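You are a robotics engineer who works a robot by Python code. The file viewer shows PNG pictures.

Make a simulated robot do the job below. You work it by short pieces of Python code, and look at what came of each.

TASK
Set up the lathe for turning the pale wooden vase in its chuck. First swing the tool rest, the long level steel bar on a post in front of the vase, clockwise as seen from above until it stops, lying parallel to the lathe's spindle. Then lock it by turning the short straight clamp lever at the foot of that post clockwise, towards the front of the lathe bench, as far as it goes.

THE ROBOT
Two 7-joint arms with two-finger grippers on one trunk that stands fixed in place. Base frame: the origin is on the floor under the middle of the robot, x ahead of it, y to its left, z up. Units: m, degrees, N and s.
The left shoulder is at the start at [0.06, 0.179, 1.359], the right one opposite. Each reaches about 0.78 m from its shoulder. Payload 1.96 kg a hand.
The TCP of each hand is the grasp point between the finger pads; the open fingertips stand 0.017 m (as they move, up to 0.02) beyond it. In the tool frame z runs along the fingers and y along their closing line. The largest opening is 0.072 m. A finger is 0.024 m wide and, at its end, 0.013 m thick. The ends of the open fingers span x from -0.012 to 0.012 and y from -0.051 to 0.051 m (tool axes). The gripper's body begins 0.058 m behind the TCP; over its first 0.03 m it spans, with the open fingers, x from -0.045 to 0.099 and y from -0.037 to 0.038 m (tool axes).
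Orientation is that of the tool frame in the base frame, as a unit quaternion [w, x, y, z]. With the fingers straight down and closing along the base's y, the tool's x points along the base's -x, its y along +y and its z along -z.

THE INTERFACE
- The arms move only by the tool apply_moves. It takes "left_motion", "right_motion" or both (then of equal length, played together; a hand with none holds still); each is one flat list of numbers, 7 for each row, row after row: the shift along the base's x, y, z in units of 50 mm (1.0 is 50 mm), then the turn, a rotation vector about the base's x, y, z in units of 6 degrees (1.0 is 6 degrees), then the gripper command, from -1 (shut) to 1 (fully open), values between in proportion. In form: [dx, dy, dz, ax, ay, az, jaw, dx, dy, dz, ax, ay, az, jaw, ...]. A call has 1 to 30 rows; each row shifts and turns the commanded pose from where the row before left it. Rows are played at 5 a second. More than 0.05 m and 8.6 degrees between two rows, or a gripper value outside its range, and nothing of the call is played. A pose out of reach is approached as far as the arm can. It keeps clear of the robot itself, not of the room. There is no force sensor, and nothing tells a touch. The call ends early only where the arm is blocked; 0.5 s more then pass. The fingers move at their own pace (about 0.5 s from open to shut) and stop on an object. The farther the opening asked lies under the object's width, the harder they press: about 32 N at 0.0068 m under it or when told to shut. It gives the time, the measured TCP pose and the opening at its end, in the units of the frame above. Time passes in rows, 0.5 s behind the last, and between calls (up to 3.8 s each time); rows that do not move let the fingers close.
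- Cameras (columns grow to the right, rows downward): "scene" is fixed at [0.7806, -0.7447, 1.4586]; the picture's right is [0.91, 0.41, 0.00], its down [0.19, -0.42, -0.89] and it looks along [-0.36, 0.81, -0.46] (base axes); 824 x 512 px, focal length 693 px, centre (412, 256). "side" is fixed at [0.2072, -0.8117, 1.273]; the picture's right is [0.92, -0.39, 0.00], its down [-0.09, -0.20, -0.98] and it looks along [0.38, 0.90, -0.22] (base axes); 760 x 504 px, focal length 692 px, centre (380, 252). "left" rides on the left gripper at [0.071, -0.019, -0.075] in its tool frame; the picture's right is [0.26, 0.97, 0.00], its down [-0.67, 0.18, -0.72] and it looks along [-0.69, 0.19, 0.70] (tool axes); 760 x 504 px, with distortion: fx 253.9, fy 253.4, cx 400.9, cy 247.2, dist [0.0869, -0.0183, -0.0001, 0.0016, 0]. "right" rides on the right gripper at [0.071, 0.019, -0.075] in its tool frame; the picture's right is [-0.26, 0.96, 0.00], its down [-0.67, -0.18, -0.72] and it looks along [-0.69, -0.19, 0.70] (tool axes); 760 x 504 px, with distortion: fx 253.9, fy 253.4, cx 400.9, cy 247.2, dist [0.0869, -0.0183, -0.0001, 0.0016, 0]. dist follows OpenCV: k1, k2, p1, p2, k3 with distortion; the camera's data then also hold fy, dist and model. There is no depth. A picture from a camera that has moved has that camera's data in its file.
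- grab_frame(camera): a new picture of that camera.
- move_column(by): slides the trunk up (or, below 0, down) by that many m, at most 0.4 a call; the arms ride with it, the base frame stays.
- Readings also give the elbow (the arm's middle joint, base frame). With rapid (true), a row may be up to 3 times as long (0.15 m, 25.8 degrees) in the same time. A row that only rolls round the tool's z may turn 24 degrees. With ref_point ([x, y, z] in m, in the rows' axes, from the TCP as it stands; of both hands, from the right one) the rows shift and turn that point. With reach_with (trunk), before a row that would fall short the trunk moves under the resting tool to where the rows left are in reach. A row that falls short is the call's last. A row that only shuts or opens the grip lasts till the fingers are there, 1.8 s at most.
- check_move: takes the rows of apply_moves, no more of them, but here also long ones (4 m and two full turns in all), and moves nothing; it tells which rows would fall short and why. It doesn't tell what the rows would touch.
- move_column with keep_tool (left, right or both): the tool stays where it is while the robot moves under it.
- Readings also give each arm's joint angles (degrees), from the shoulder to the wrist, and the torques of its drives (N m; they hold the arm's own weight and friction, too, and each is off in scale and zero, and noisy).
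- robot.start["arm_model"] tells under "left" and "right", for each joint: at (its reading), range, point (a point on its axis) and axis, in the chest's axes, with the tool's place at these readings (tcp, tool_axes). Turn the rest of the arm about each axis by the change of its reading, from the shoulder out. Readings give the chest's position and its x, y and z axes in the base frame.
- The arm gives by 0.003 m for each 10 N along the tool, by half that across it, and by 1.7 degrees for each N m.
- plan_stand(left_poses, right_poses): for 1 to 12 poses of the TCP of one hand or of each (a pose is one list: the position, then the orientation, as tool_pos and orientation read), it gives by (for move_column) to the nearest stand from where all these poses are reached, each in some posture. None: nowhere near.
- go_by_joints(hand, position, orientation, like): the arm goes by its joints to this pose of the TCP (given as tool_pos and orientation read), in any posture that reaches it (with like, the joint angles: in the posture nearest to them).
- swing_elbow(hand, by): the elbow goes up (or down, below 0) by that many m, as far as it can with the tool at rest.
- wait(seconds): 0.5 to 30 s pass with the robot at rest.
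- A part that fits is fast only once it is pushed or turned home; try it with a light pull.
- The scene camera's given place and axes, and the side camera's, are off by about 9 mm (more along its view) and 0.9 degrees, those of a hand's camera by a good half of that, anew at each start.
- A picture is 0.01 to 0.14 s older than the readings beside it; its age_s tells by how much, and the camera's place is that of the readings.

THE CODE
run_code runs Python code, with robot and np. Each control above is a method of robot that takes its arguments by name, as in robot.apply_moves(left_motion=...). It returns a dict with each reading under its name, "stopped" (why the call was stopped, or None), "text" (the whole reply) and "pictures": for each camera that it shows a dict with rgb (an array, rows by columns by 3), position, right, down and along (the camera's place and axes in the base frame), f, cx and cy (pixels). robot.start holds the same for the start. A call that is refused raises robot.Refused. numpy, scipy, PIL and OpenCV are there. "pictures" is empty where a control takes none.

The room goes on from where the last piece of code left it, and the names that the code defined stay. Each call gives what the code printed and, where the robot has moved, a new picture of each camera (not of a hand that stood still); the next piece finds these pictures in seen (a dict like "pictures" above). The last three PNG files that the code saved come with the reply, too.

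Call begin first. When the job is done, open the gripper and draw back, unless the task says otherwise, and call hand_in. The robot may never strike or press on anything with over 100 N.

Request:
begin()

```text
The code runs in /workdir/runs/start0.
time: 0.0
left_tool_pos: [0.3329, 0.0658, 1.281]
left_orientation: [-0.001, 0.001, 1.0, 0.0]
left_grip_width: 0.0722
left_joint angles: [-19.3, -2.5, 2.8, 129.3, 0.1, 53.2, 22.0]
left_joint torques: [-0.19, -5.73, -0.12, -6.13, 0.06, -0.13, -0.05]
left_elbow: [0.0813, 0.1681, 1.6287]
right_tool_pos: [0.4245, -0.332, 1.2432]
right_orientation: [-0.001, 0.0, 1.0, 0.0]
right_grip_width: 0.072
right_joint angles: [24.2, 20.5, 1.6, 107.8, -0.7, 51.7, -22.3]
right_joint torques: [0.24, -11.44, 0.24, -5.31, -0.03, 0.05, -0.03]
right_elbow: [0.1772, -0.23, 1.5988]
trunk travel left (down, up): [-0.904, 0.086]
chest position: [0.002, -0.0008, 1.3579]
chest axes: [[1.0, -0.0002, -0.0013], [0.0002, 1.0, 0.0007], [0.0013, -0.0007, 1.0]]
at 0 s; pictures: scene, right, left, side
```

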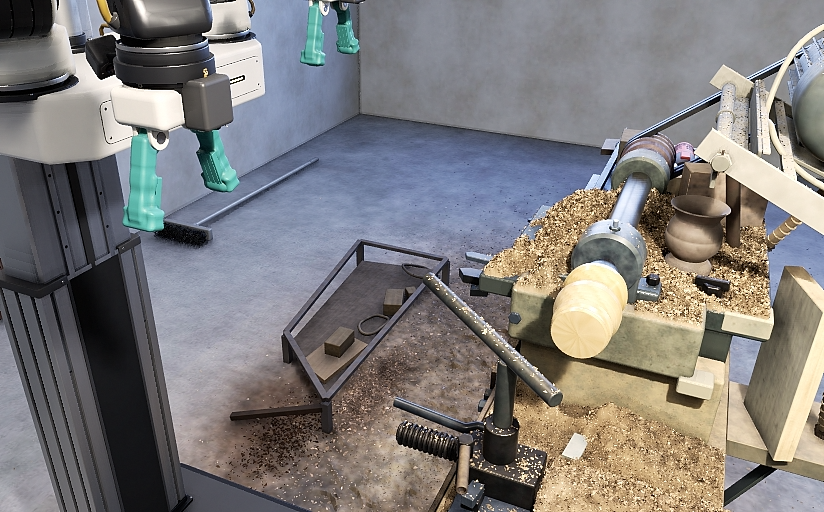

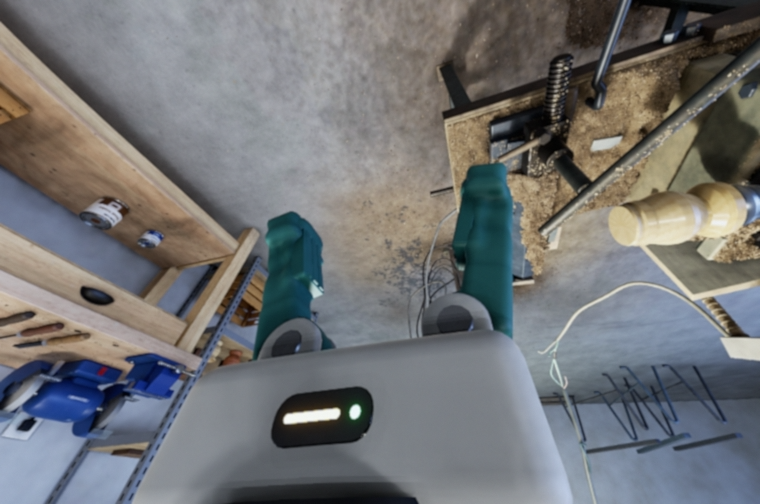

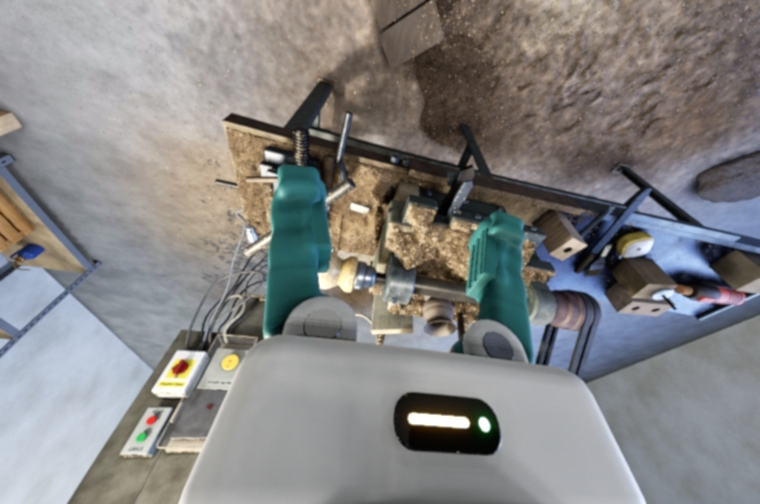

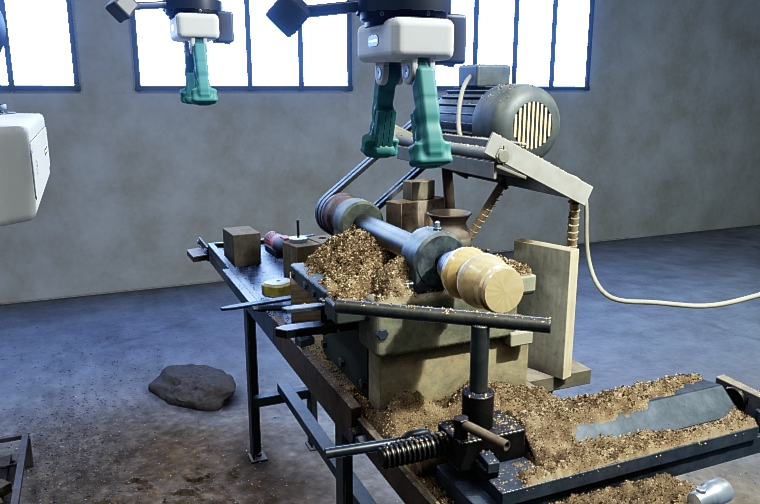

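```python
from PIL import Image
import cv2, numpy as np
st=robot.start
print(st.keys())
P0=st['pictures']
for k,v in P0.items():
    print(k,{a:(b if a!='rgb' else b.shape) for a,b in v.items()})
def crop(p,box,s,name):
    im=Image.fromarray(p['rgb']).crop(box); im=im.resize((im.width*s,im.height*s),Image.LANCZOS); im.save(name)
crop(P0['scene'],(370,230,670,512),4,'a.png')
crop(P0['side'],(300,230,600,504),4,'b.png')
crop(P0['right'],(460,0,760,280),4,'c.png')
print(st['arm_model'])
```

```text
dict_keys(['stopped', 'text', 'time', 'left_tool_pos', 'left_orientation', 'left_grip_width', 'left_joint angles', 'left_joint torques', 'left_elbow', 'right_tool_pos', 'right_orientation', 'right_grip_width', 'right_joint angles', 'right_joint torques', 'right_elbow', 'trunk travel left (down, up)', 'chest position', 'chest axes', 'pictures', 'arm_model'])
scene {'position': array([ 0.7806, -0.7447,  1.4586]), 'right': array([0.9121, 0.41  , 0.    ]), 'down': array([ 0.1896, -0.4218, -0.8867]), 'along': array([-0.3635,  0.8087, -0.4624]), 'f': 693.2, 'cx': 412.0, 'cy': 256.0, 'age_s': 0.103, 'rgb': (512, 824, 3)}
right {'position': array([ 0.3538, -0.3138,  1.3192]), 'right': array([2.620e-01, 9.651e-01, 2.000e-04]), 'down': array([ 0.6754, -0.1835,  0.7144]), 'along': array([ 0.6894, -0.187 , -0.6998]), 'f': 253.9, 'cx': 400.9, 'cy': 247.2, 'fy': 253.4, 'dist': array([ 0.0869, -0.0183, -0.0001,  0.0016,  0.    ]), 'model': 'radial', 'age_s': 0.095, 'rgb': (504, 760, 3)}
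left {'position': array([0.2634, 0.0485, 1.3551]), 'right': array([-2.619e-01,  9.651e-01, -5.000e-04]), 'down': array([0.6752, 0.1836, 0.7144]), 'along': array([ 0.6895,  0.1868, -0.6998]), 'f': 253.9, 'cx': 400.9, 'cy': 247.2, 'fy': 253.4, 'dist': array([ 0.0869, -0.0183, -0.0001,  0.0016,  0.    ]), 'model': 'radial', 'age_s': 0.106, 'rgb': (504, 760, 3)}
side {'position': array([ 0.2072, -0.8117,  1.273 ]), 'right': array([ 0.9206, -0.3906,  0.    ]), 'down': array([-0.0855, -0.2015, -0.9758]), 'along': array([ 0.3811,  0.8983, -0.2188]), 'f': 692.4, 'cx': 380.0, 'cy': 252.0, 'age_s': 0.122, 'rgb': (504, 760, 3)}
{'left': {'at': [-19.3, -2.53, 2.78, 129.31, 0.14, 53.21, 21.99], 'range': [[-129.0, 129.0], [-18.0, 155.0], [-147.0, 147.0], [2.0, 147.0], [-164.0, 164.0], [-115.0, 55.0], [-172.0, 172.0]], 'point': [[0.0584, 0.1794, -0.0997], [0.0582, 0.1795, 0.0003], [0.0548, 0.1807, 0.0812], [0.0786, 0.1706, 0.2716], [0.1722, 0.1327, 0.2394], [0.3305, 0.0688, 0.1122], [0.3306, 0.0688, 0.0422]], 'axis': [[-0.0013, 0.0007, 1.0], [0.3305, 0.9438, -0.0002], [0.043, -0.0153, -0.999], [0.3758, 0.9267, 0.002], [-0.7435, 0.3002, 0.5975], [0.3745, 0.9272, 0.0001], [-0.0016, 0.0005, 1.0]], 'slides': [False, False, False, False, False, False, False], 'tcp': [0.3308, 0.0687, -0.0758], 'tool_axes': [[-1.0, 0.0001, -0.0016], [0.0001, 1.0, -0.0005], [0.0016, -0.0005, -1.0]]}, 'right': {'at': [24.23, 20.48, 1.57, 107.77, -0.75, 51.73, -22.3], 'range': [[-129.0, 129.0], [-18.0, 155.0], [-147.0, 147.0], [2.0, 147.0], [-164.0, 164.0], [-115.0, 55.0], [-172.0, 172.0]], 'point': [[0.0584, -0.1777, -0.0994], [0.0582, -0.1776, 0.0006], [0.084, -0.1892, 0.0765], [0.1739, -0.2287, 0.2416], [0.2664, -0.2671, 0.2068], [0.4212, -0.3307, 0.0753], [0.4213, -0.3308, 0.0053]], 'axis': [[0.0013, -0.0007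, -1.0], [0.4105, 0.9119, -0.0001], [0.3178, -0.143, 0.9373], [0.3869, 0.9221, 0.0095], [0.7273, -0.2989, -0.6179], [0.3795, 0.9252, -0.0008], [0.0015, -0.0015, -1.0]], 'slides': [False, False, False, False, False, False, False], 'tcp': [0.4215, -0.331, -0.1127], 'tool_axes': [[-1.0, 0.0001, -0.0015], [0.0001, 1.0, -0.0015], [0.0015, -0.0015, -1.0]]}}
at 0 s; pictures: a.png, b.png, c.png
```

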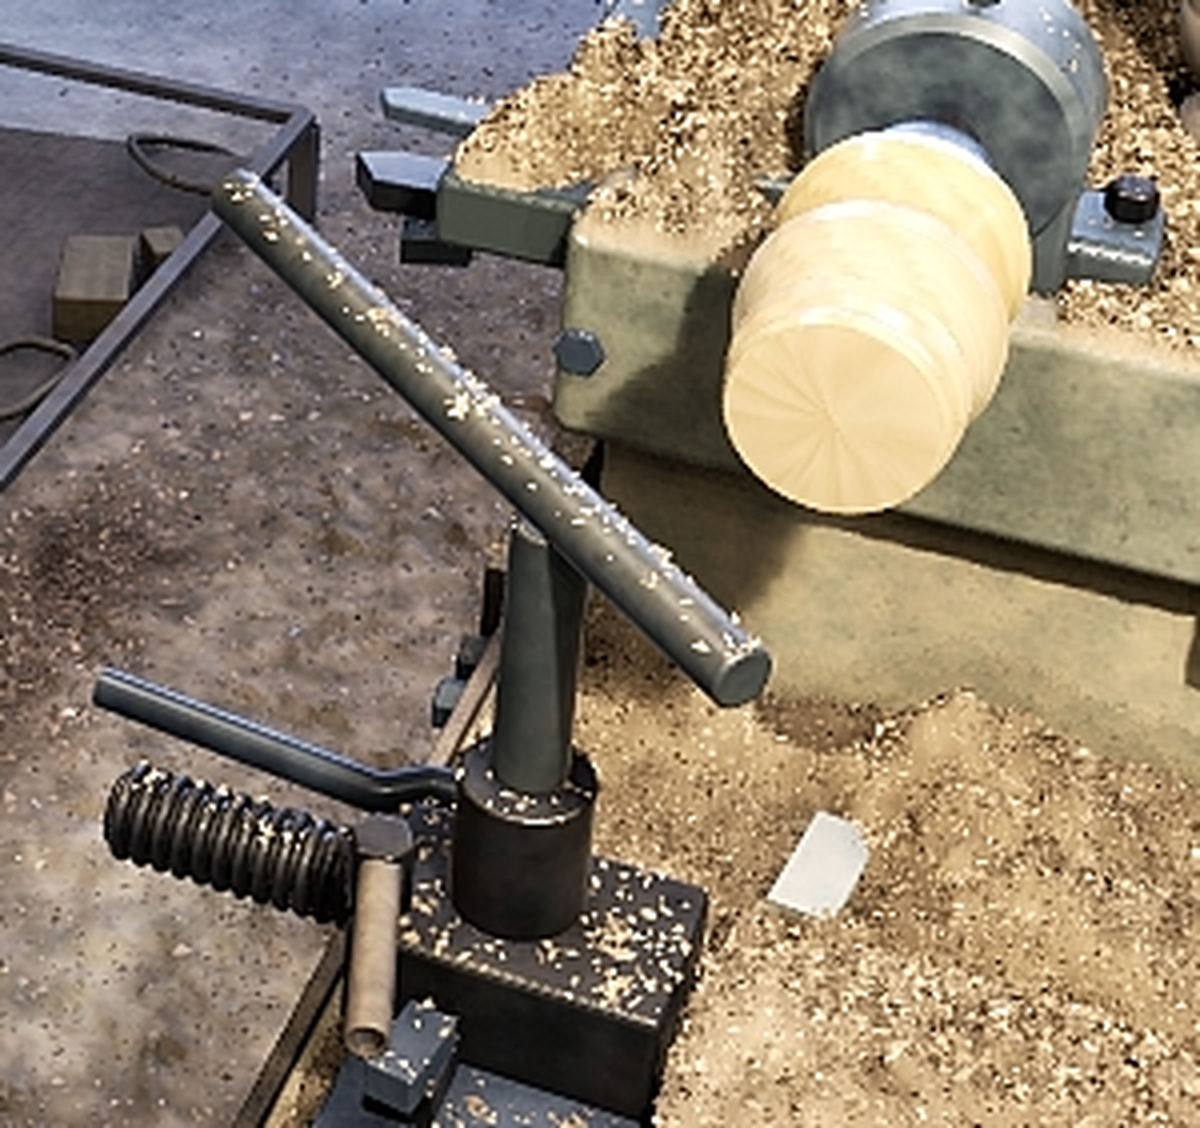

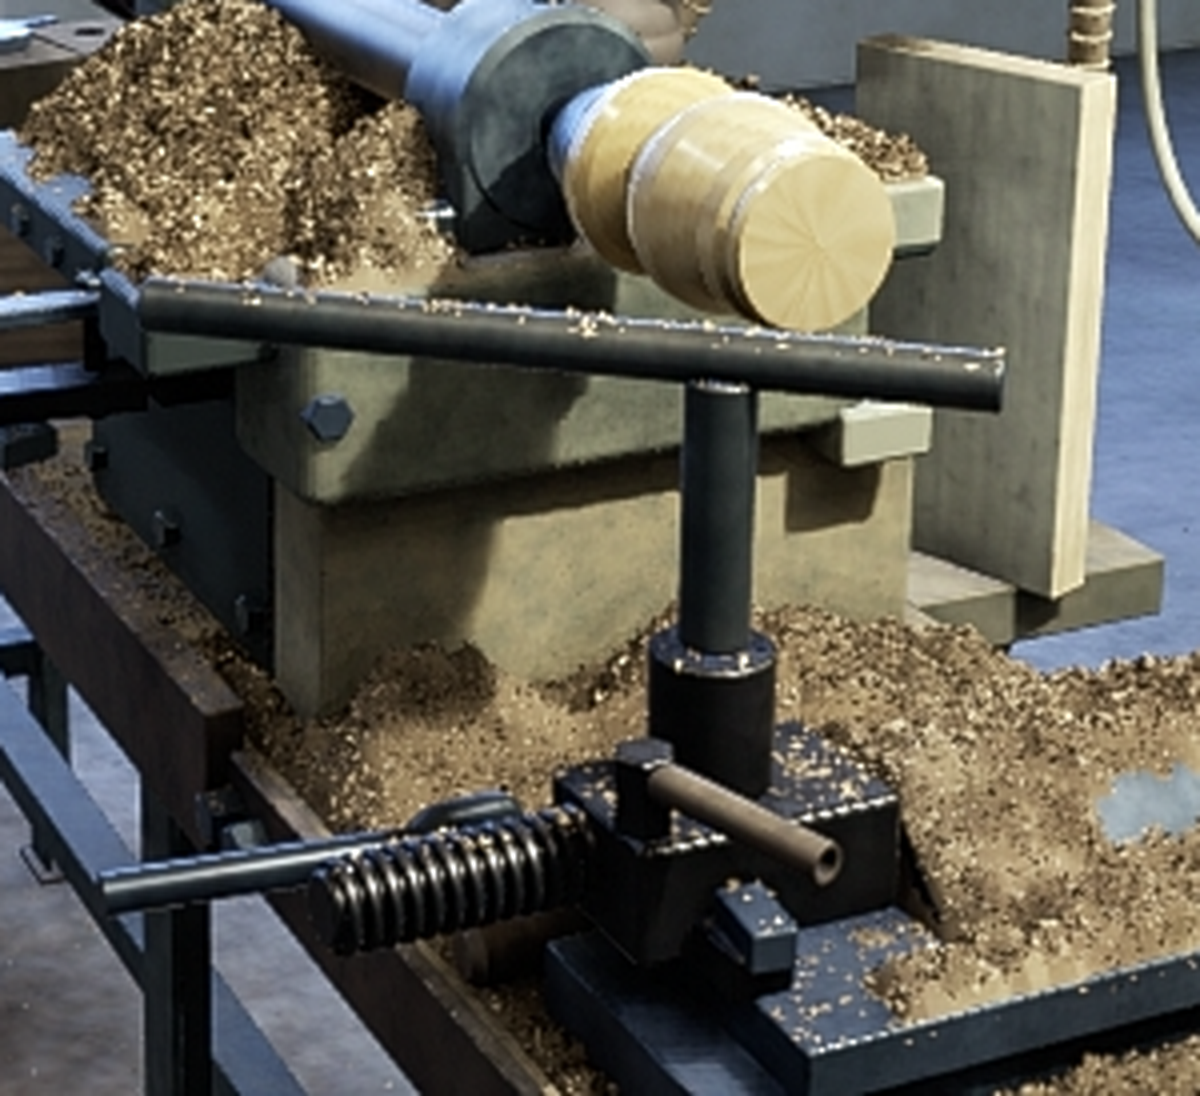

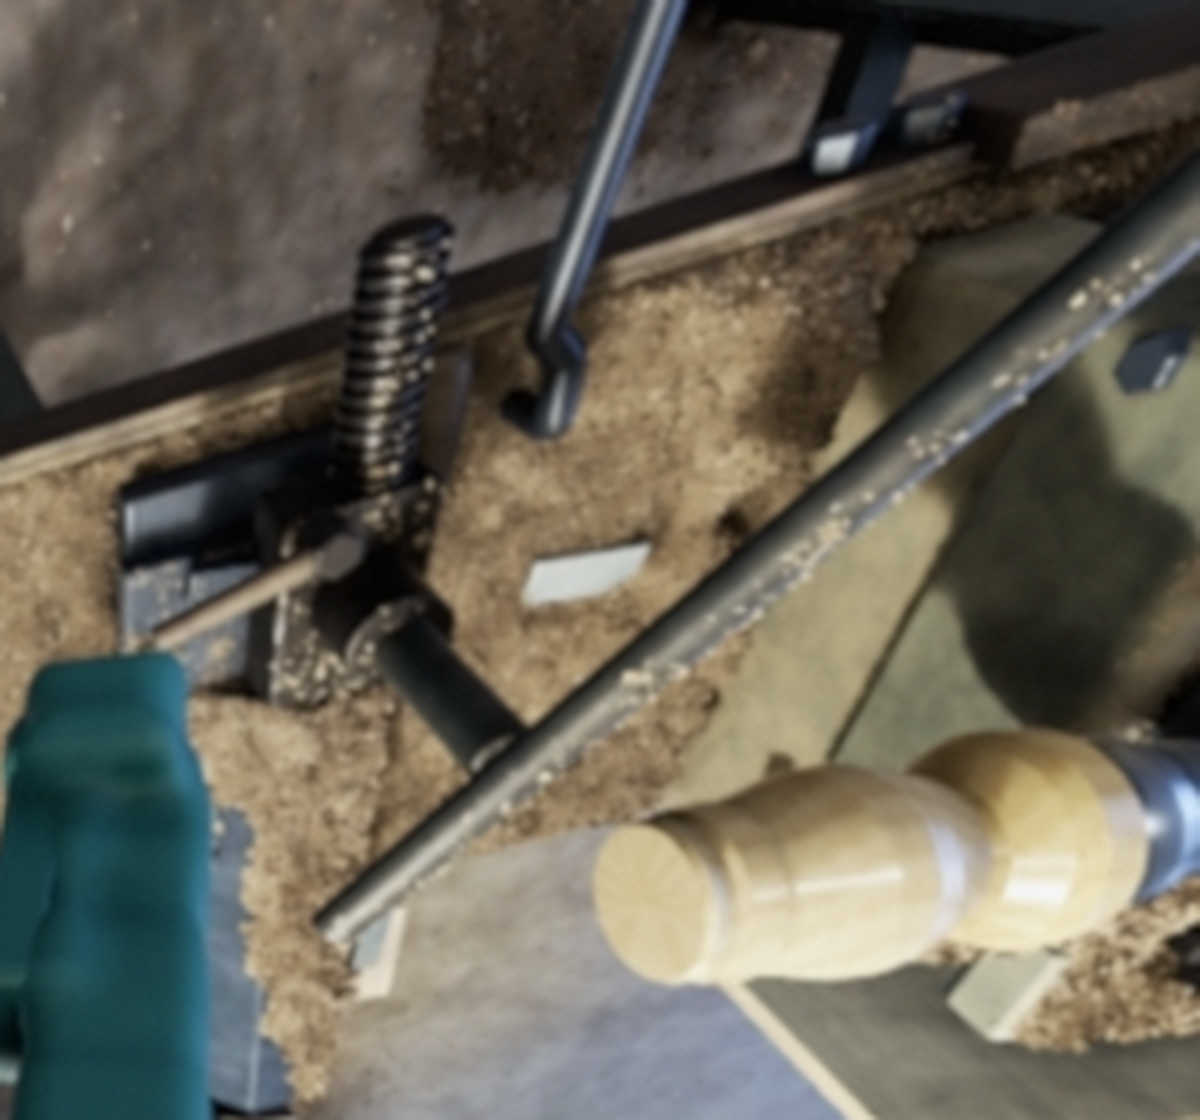

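```python
def ray(p,u,v):
    if 'dist' in p:
        K=np.array([[p['f'],0,p['cx']],[0,p['fy'],p['cy']],[0,0,1.]])
        x,y=cv2.undistortPointsIter(np.array([[[u,v]]],float),K,np.array(p['dist']),None,None,(3,100,1e-9))[0,0]
    else:
        x=(u-p['cx'])/p['f']; y=(v-p['cy'])/p['f']
    d=x*np.array(p['right'])+y*np.array(p['down'])+np.array(p['along'])
    return np.array(p['position']),d/np.linalg.norm(d)
def tri(*obs):
    A=np.zeros((3,3));b=np.zeros(3);R=[]
    for p,u,v in obs:
        o,d=ray(p,u,v);M=np.eye(3)-np.outer(d,d);A+=M;b+=M@o;R.append((o,M))
    X=np.linalg.solve(A,b)
    return X.round(4),[round(float(np.linalg.norm(M@(X-o))),4) for o,M in R]
def proj(p,X):
    d=np.array(X)-p['position'];x=d@p['right']/(d@p['along']);y=d@p['down']/(d@p['along'])
    if 'dist' in p:
        k1,k2,p1,p2,k3=p['dist'];r2=x*x+y*y;s=1+k1*r2+k2*r2*r2
        x,y=x*s+2*p1*x*y+p2*(r2+2*x*x),y*s+p1*(r2+2*y*y)+2*p2*x*y
    return np.array([p['cx']+p['f']*x,p['cy']+p.get('fy',p['f'])*y])
def onz(p,u,v,z):
    o,d=ray(p,u,v);return (o+d*(z-o[2])/d[2]).round(4)
S,D,Rr,L=P0['scene'],P0['side'],P0['right'],P0['left']
print('bar far',tri((S,429.3,278.3),(D,336.3,306.3)))
print('bar near',tri((S,555.5,398.8),(D,550,325)),tri((S,555.5,398.8),(D,550,325),(Rr,542.5,231.3)))
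print('hub',tri((S,465.8,438.8),(D,460.8,417.5)),tri((S,465.8,438.8),(D,460.8,417.5),(Rr,545,138.8)))
print('tip',tri((S,461.8,490),(D,507,445)))
print('collar',tri((S,501.8,425),(D,478,393.8)))
print('vase',tri((S,579.5,337),(D,504.5,290.8)),tri((S,579.5,337),(D,504.5,290.8),(Rr,622.5,225)))
print('screw end',tri((S,399,433),(D,382,458)))
print('bent end',tri((S,395,402),(D,326,453)))
print('chuck top bolt',tri((S,616,224),(D,437,224)))
crop(P0['left'],(200,90,620,360),3,'a.png')
crop(P0['scene'],(520,110,760,370),4,'b.png')
crop(P0['side'],(290,170,560,330),4,'c.png')
```

```text
bar far (array([ 0.4813, -0.0239,  1.0178]), [0.0013, 0.0013])
bar near (array([ 0.6865, -0.187 ,  1.0144]), [0.0014, 0.0014]) (array([ 0.6879, -0.1738,  1.0079]), [0.0053, 0.0072, 0.0066])
hub (array([ 0.5865, -0.1624,  0.9057]), [0.0023, 0.0023]) (array([ 0.5878, -0.1469,  0.8984]), [0.0087, 0.0058, 0.0083])
tip (array([ 0.6071, -0.2295,  0.8988]), [0.003, 0.003])
collar (array([ 0.6218, -0.1406,  0.9207]), [0.0018, 0.0018])
vase (array([ 0.6877, -0.0895,  1.0291]), [0.0022, 0.0022]) (array([ 0.6886, -0.0753,  1.0234]), [0.0054, 0.0072, 0.0066])
screw end (array([ 0.4934, -0.1455,  0.8658]), [0.0019, 0.0019])
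bent end (array([ 0.451 , -0.0686,  0.8424]), [0.0017, 0.0017])
chuck top bolt (array([0.6878, 0.0998, 1.0848]), [0.0013, 0.0013])
at 0 s; pictures: a.png, b.png, c.png
```

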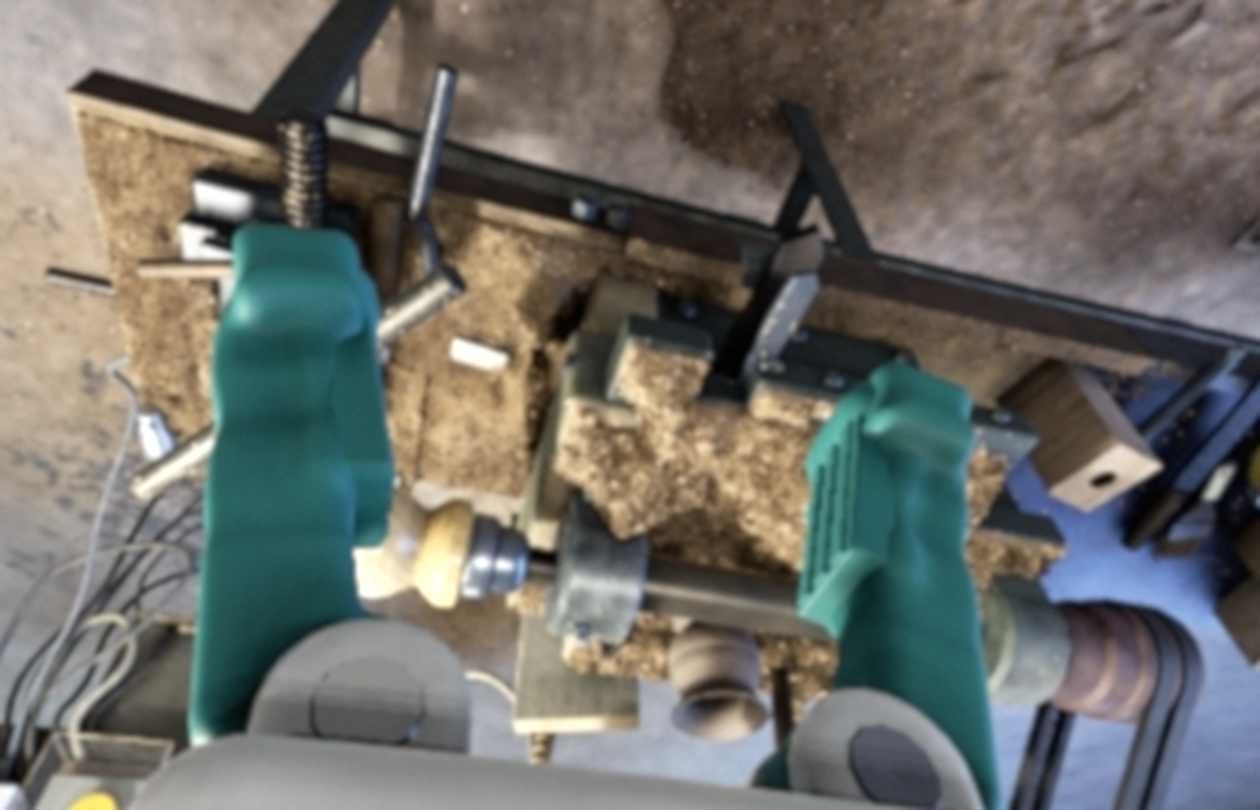

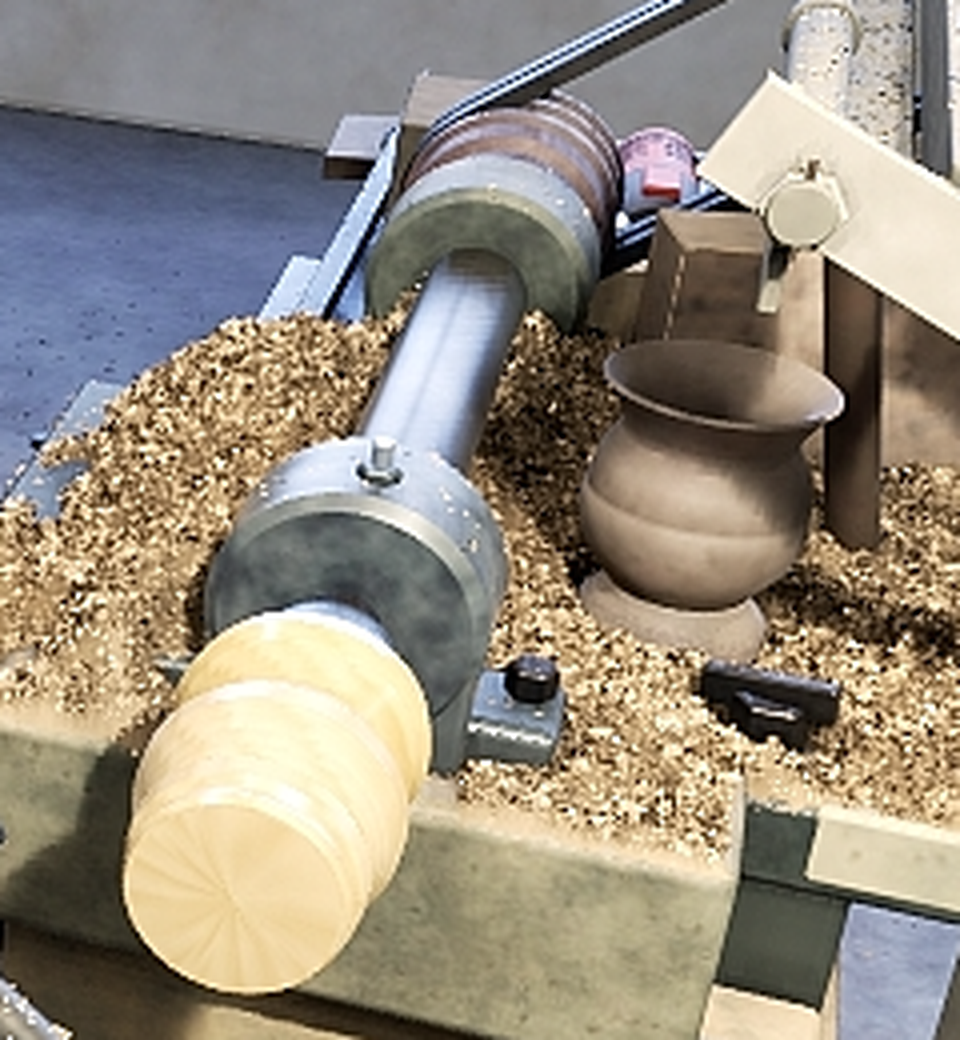

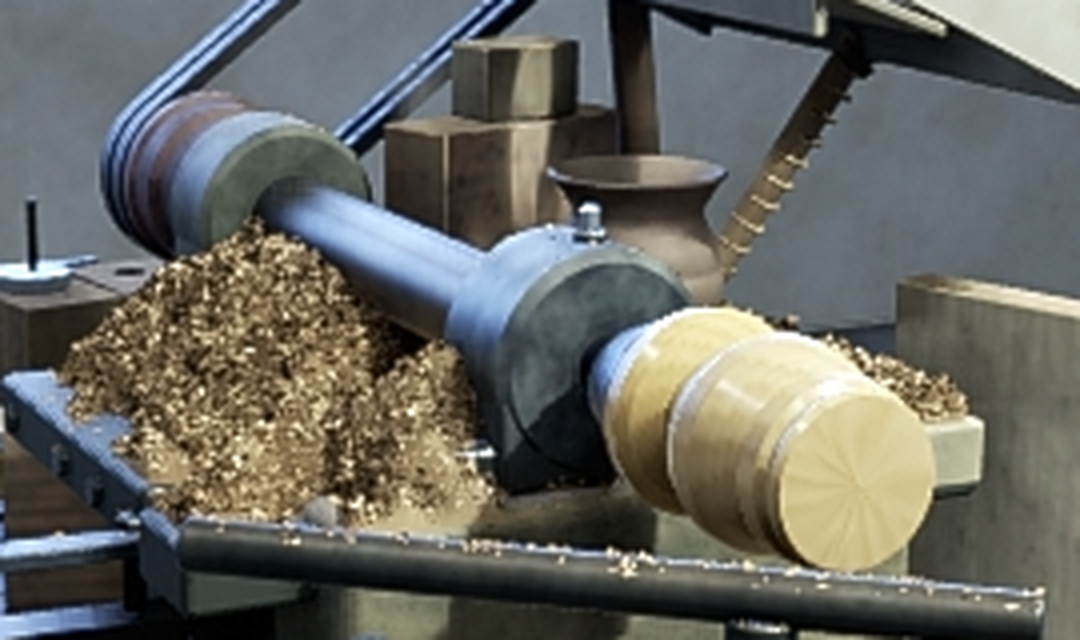

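```python
from scipy.spatial.transform import Rotation as Rot
def q2R(q): return Rot.from_quat([q[1],q[2],q[3],q[0]])
def R2q(R):
    q=R.as_quat(); return [float(q[3]),float(q[0]),float(q[1]),float(q[2])]
last=st
cmd={h:[np.array(st[h+'_tool_pos'],float),q2R(st[h+'_orientation']),1.0] for h in('left','right')}
def mkrows(h,wps,step=0.03,astep=6.0):
    p,R,j=cmd[h];rows=[]
    for w in wps:
        p2=np.array(w[0],float) if w[0] is not None else p
        R2=w[1] if w[1] is not None else R
        j2=w[2] if len(w)>2 and w[2] is not None else j
        dp=p2-p;rv=(R2*R.inv()).as_rotvec(degrees=True)
        n=max(1,int(np.ceil(np.linalg.norm(dp)/step-1e-6)),int(np.ceil(np.linalg.norm(rv)/astep-1e-6)))
        for i in range(n): rows.append(list(dp/n/0.05)+list(rv/n/6)+[j2])
        p,R,j=p2,R2,j2
    return rows,[p,R,j]
def show(r,h='right'):
    print('t',r['time'],'stopped',r['stopped'],'pos',r[h+'_tool_pos'],'err',(np.array(r[h+'_tool_pos'])-cmd[h][0]).round(4),'rerr',(q2R(r[h+'_orientation'])*cmd[h][1].inv()).as_rotvec(degrees=True).round(2),'w',r[h+'_grip_width'])
    print('  q',r[h+'_joint angles'],'tau',r[h+'_joint torques'],'elbow',r[h+'_elbow'],'chest',r['chest position'])
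def move(h,wps,step=0.03,astep=6.0,quiet=False):
    global last
    rows,end=mkrows(h,wps,step,astep)
    for i in range(0,len(rows),30):
        r=robot.apply_moves(**{h+'_motion':[float(x) for row in rows[i:i+30] for x in row]})
        last=r
        if r['stopped']:
            print('STOPPED',r['text']); cmd[h]=[np.array(r[h+'_tool_pos'],float),q2R(r[h+'_orientation']),end[2]]; return r
    cmd[h]=end
    if not quiet: show(r,h)
    return r
def check(h,wps,step=0.05,astep=8.0):
    rows,end=mkrows(h,wps,step,astep)
    print(robot.check_move(**{h+'_motion':[float(x) for row in rows[:30] for x in row]})['text'])
Rdown=q2R([0,0,1,0])
def Rz(a): return Rot.from_euler('z',a,degrees=True)
def Ry(a): return Rot.from_euler('y',a,degrees=True)
def Rx(a): return Rot.from_euler('x',a,degrees=True)
check('right',[([0.52,-0.27,1.14],Rdown)])
r=move('right',[([0.52,-0.27,1.14],Rdown)])
print(r['text']); print(r['pictures'].keys())
```

```text
every row is in reach
t 2.5 stopped None pos [0.5189, -0.2698, 1.1406] err [-0.0011  0.0002  0.0006] rerr [0.   0.11 0.  ] w 0.072
  q [13.0, 45.6, 2.5, 88.4, -2.5, 46.1, -9.5] tau [0.26, -15.08, 0.44, -4.88, 0.01, 0.12, -0.13] elbow [0.2717, -0.2233, 1.5248] chest [0.0024, -0.0006, 1.3579]
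time: 2.5
left_tool_pos: [0.3328, 0.0659, 1.2809]
left_orientation: [-0.001, 0.001, 1.0, 0.001]
left_grip_width: 0.0722
left_joint angles: [-19.3, -2.6, 2.8, 129.3, 0.1, 53.3, 22.1]
left_joint torques: [-0.19, -5.98, -0.1, -6.13, 0.07, -0.13, -0.06]
left_elbow: [0.0798, 0.1713, 1.6282]
right_tool_pos: [0.5189, -0.2698, 1.1406]
right_orientation: [-0.001, 0.0, 1.0, 0.0]
right_grip_width: 0.072
right_joint angles: [13.0, 45.6, 2.5, 88.4, -2.5, 46.1, -9.5]
right_joint torques: [0.26, -15.08, 0.44, -4.88, 0.01, 0.12, -0.13]
right_elbow: [0.2717, -0.2233, 1.5248]
right joints allow a turn about the tool's z of: [210.0, -190.0]
trunk travel left (down, up): [-0.904, 0.086]
chest position: [0.0024, -0.0006, 1.3579]
chest axes: [[1.0, 0.0, -0.0016], [0.0, 1.0, 0.0005], [0.0016, -0.0005, 1.0]]
dict_keys([])
at 2 s; pictures: scene, right, side
```

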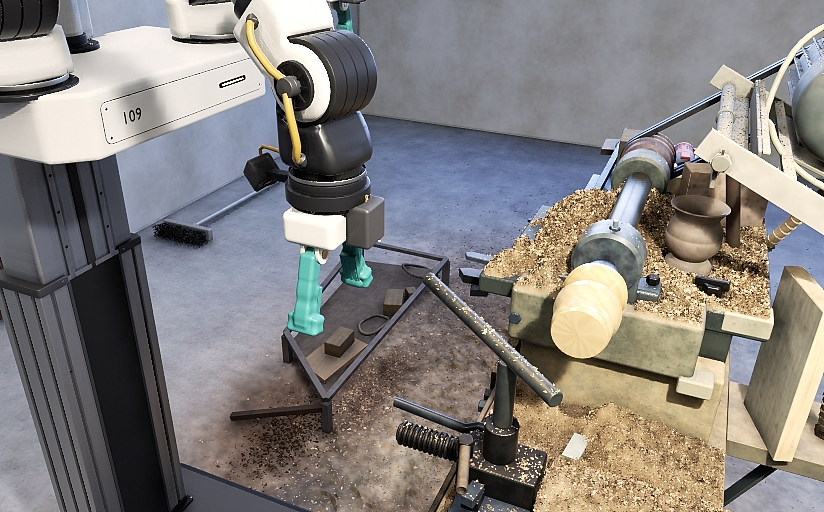

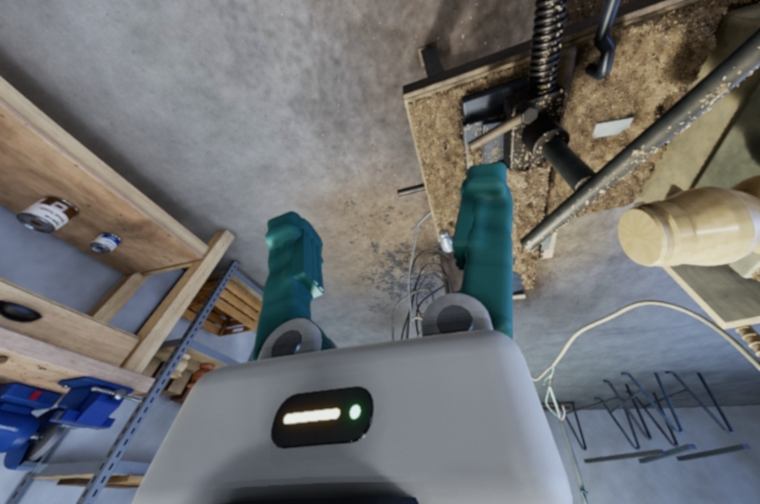

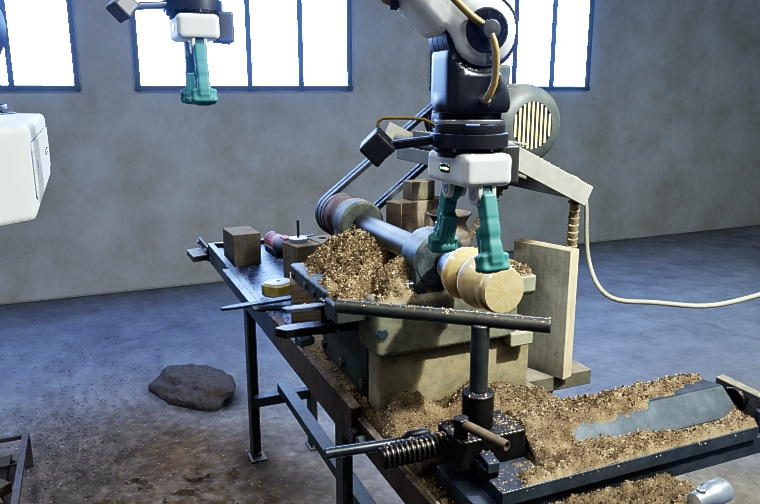

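```python
V=[]
def snap(h='right'):
    d={c:robot.grab_frame(camera=c)['pictures'][c] for c in ('scene','side',h)}
    d['pos']=np.array(last[h+'_tool_pos']);d['R']=q2R(last[h+'_orientation']);d['w']=last[h+'_grip_width']
    V.append(d);return d
V.append(dict(seen,pos=np.array(last['right_tool_pos']),R=q2R(last['right_orientation']),w=0.072))
move('right',[(None,None,-1),(None,None,-1),(None,None,-1),(None,None,-1)])
snap()
r=robot.move_column(by=-0.10,keep_tool='right');last=r;show(r)
cmd['left'][0]=np.array(r['left_tool_pos'])
move('right',[([0.50,-0.24,1.04],Rdown)])
snap()
def tipcrop(d,name,s=8,w=40):
    T=d['pos']+d['R'].apply([0,0,0.018])
    ims=[]
    for c in('scene','side'):
        u,v=proj(d[c],T);u0,v0=int(u)-w,int(v)-w
        im=np.array(Image.fromarray(d[c]['rgb']).crop((u0,v0,u0+2*w,v0+2*w)).resize((2*w*s,2*w*s),Image.LANCZOS))
        cv2.drawMarker(im,(int((u-u0)*s),int((v-v0)*s)),(255,0,0),cv2.MARKER_CROSS,14,1)
        print(c,'origin',u0,v0,'pred',round(u,1),round(v,1));ims.append(im)
    Image.fromarray(np.hstack(ims)).save(name)
tipcrop(V[1],'a.png');tipcrop(V[2],'b.png')
```

```text
t 4.0 stopped None pos [0.5189, -0.2701, 1.1404] err [-0.0011 -0.0001  0.0004] rerr [0.11 0.23 0.  ] w 0.0001
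  q [13.1, 45.7, 2.5, 88.3, -2.5, 46.2, -9.6] tau [0.1, -15.25, 0.42, -5.11, 0.0, 0.12, -0.03] elbow [0.2717, -0.2233, 1.5248] chest [0.0025, -0.0006, 1.3579]
t 5.8 stopped None pos [0.5194, -0.2698, 1.1411] err [-0.0006  0.0002  0.0011] rerr [0.11 0.23 0.  ] w 0.0001
  q [13.3, 37.5, 2.9, 87.9, -2.1, 54.7, -9.8] tau [0.03, -13.96, 0.28, -5.41, -0.01, 0.0, -0.06] elbow [0.2444, -0.2196, 1.4834] chest [0.0019, -0.0019, 1.2908]
t 7.0 stopped None pos [0.5, -0.2399, 1.0411] err [0.     0.0001 0.0011] rerr [0.   0.34 0.  ] w 0.0001
  q [9.8, 46.3, 2.4, 94.9, -2.8, 39.0, -6.0] tau [0.45, -14.58, 0.7, -3.96, 0.01, 0.02, -0.17] elbow [0.2749, -0.2139, 1.4523] chest [0.0021, -0.0016, 1.2909]
scene origin 323 268 pred 363.7 308.7
side origin 421 224 pred 461.7 264.1
scene origin 324 332 pred 364.2 372.9
side origin 386 317 pred 427.0 357.5
at 7 s; pictures: scene, right, left, side, a.png, b.png
```

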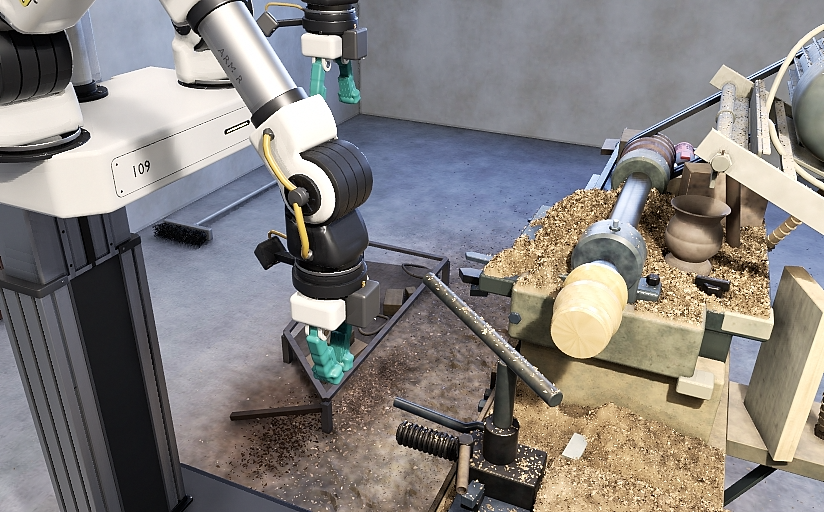

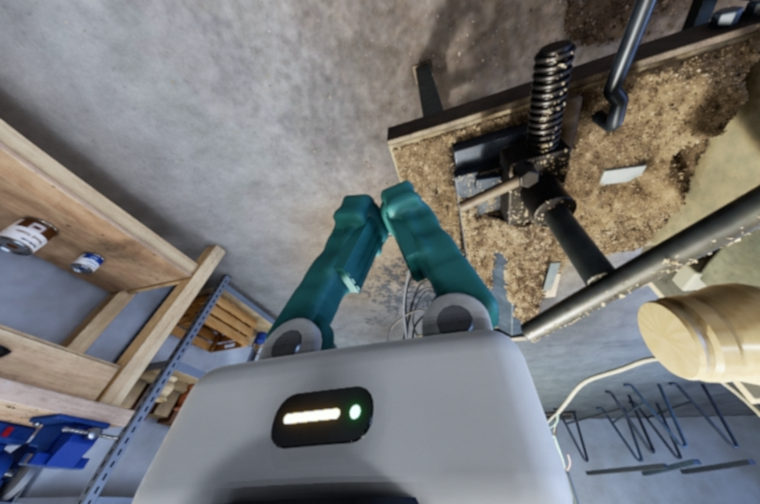

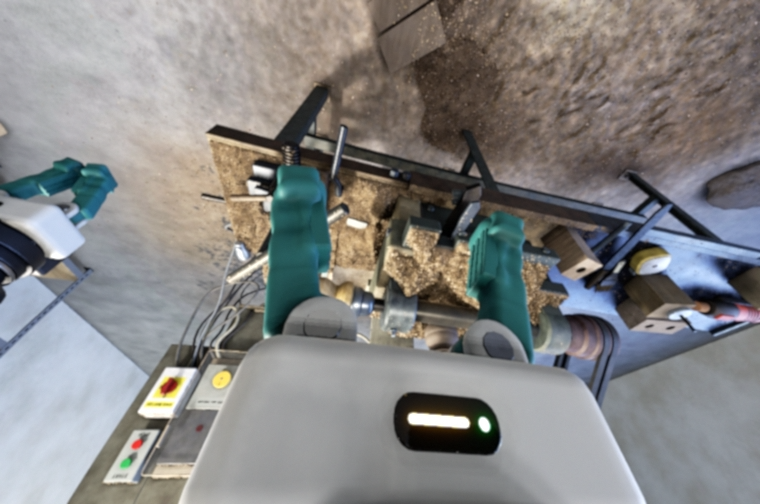

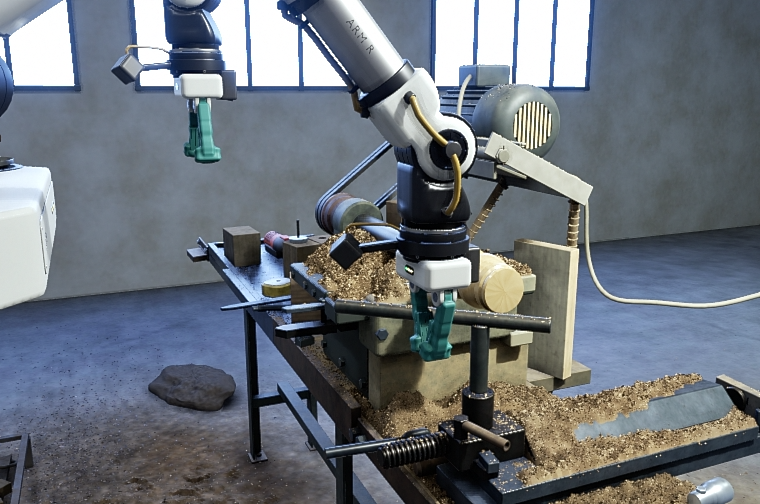

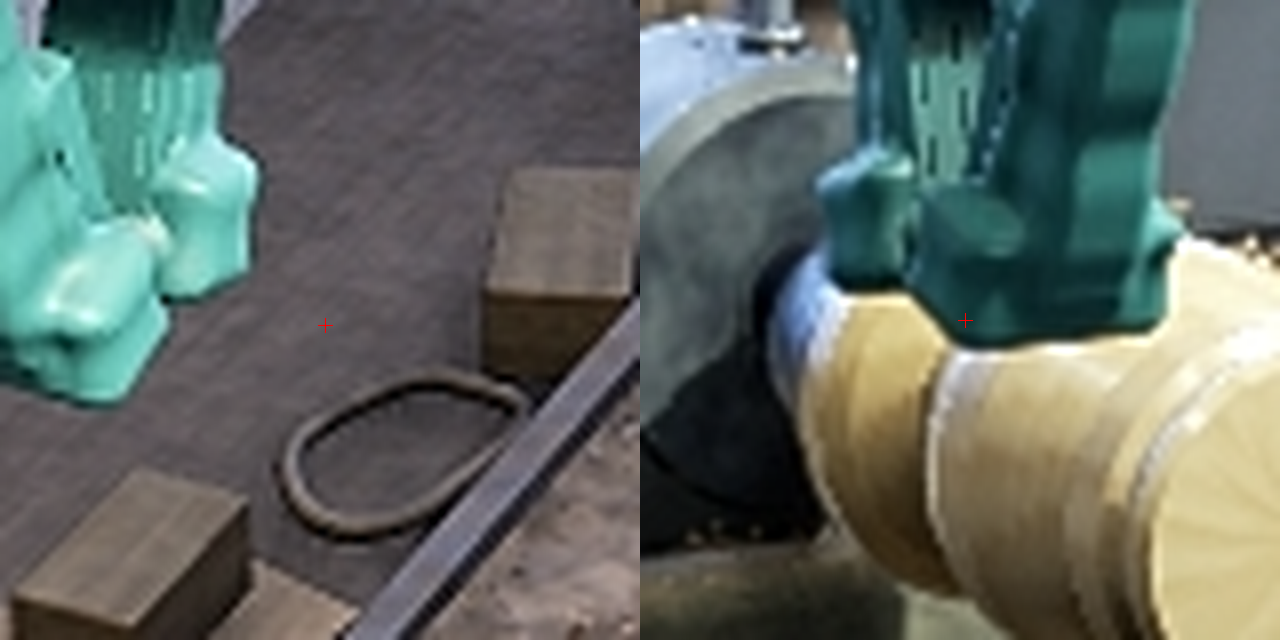

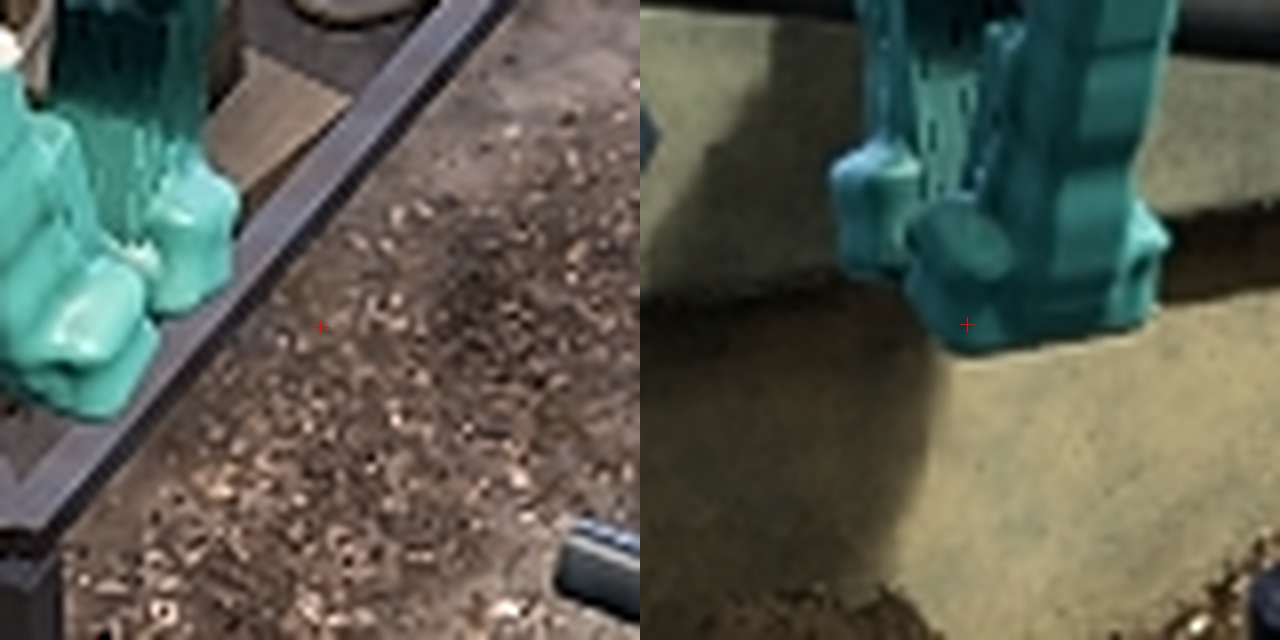

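```python
move('right',[([0.56,-0.28,1.08],Rz(45)*Rdown),([0.62,-0.27,1.08],Rz(90)*Rdown)],astep=8)
snap()
move('right',[([0.60,-0.31,1.0],Rz(60)*Rdown)],astep=8)
snap()
for i,n in((3,'a.png'),(4,'b.png')):
    crop(V[i]['right'],(0,0,760,504),2,n)
tipcrop(V[4],'c.png',s=6,w=55)
```

```text
t 9.0 stopped None pos [0.5698, -0.2796, 1.0846] err [-0.0502 -0.0096  0.0046] rerr [  0.25  -0.25 -37.28] w 0.0001
  q [9.7, 54.1, -2.4, 70.3, 2.6, 55.1, -65.1] tau [0.08, -17.02, -0.21, -5.48, -0.14, 0.04, 0.01] elbow [0.2954, -0.2216, 1.4202] chest [0.002, -0.0012, 1.2915]
t 10.3 stopped None pos [0.5493, -0.3182, 1.0026] err [-0.0507 -0.0082  0.0026] rerr [ -0.17  -0.64 -37.63] w 0.0001
  q [10.9, 62.9, -7.7, 71.6, 9.2, 45.4, -43.2] tau [0.03, -17.05, -0.97, -4.82, -0.09, -0.01, -0.14] elbow [0.3088, -0.2323, 1.383] chest [0.0022, -0.0009, 1.2915]
scene origin 318 411 pred 373.5 466.3
side origin 458 363 pred 513.1 418.1
at 10 s; pictures: scene, right, side, a.png, b.png, c.png
```

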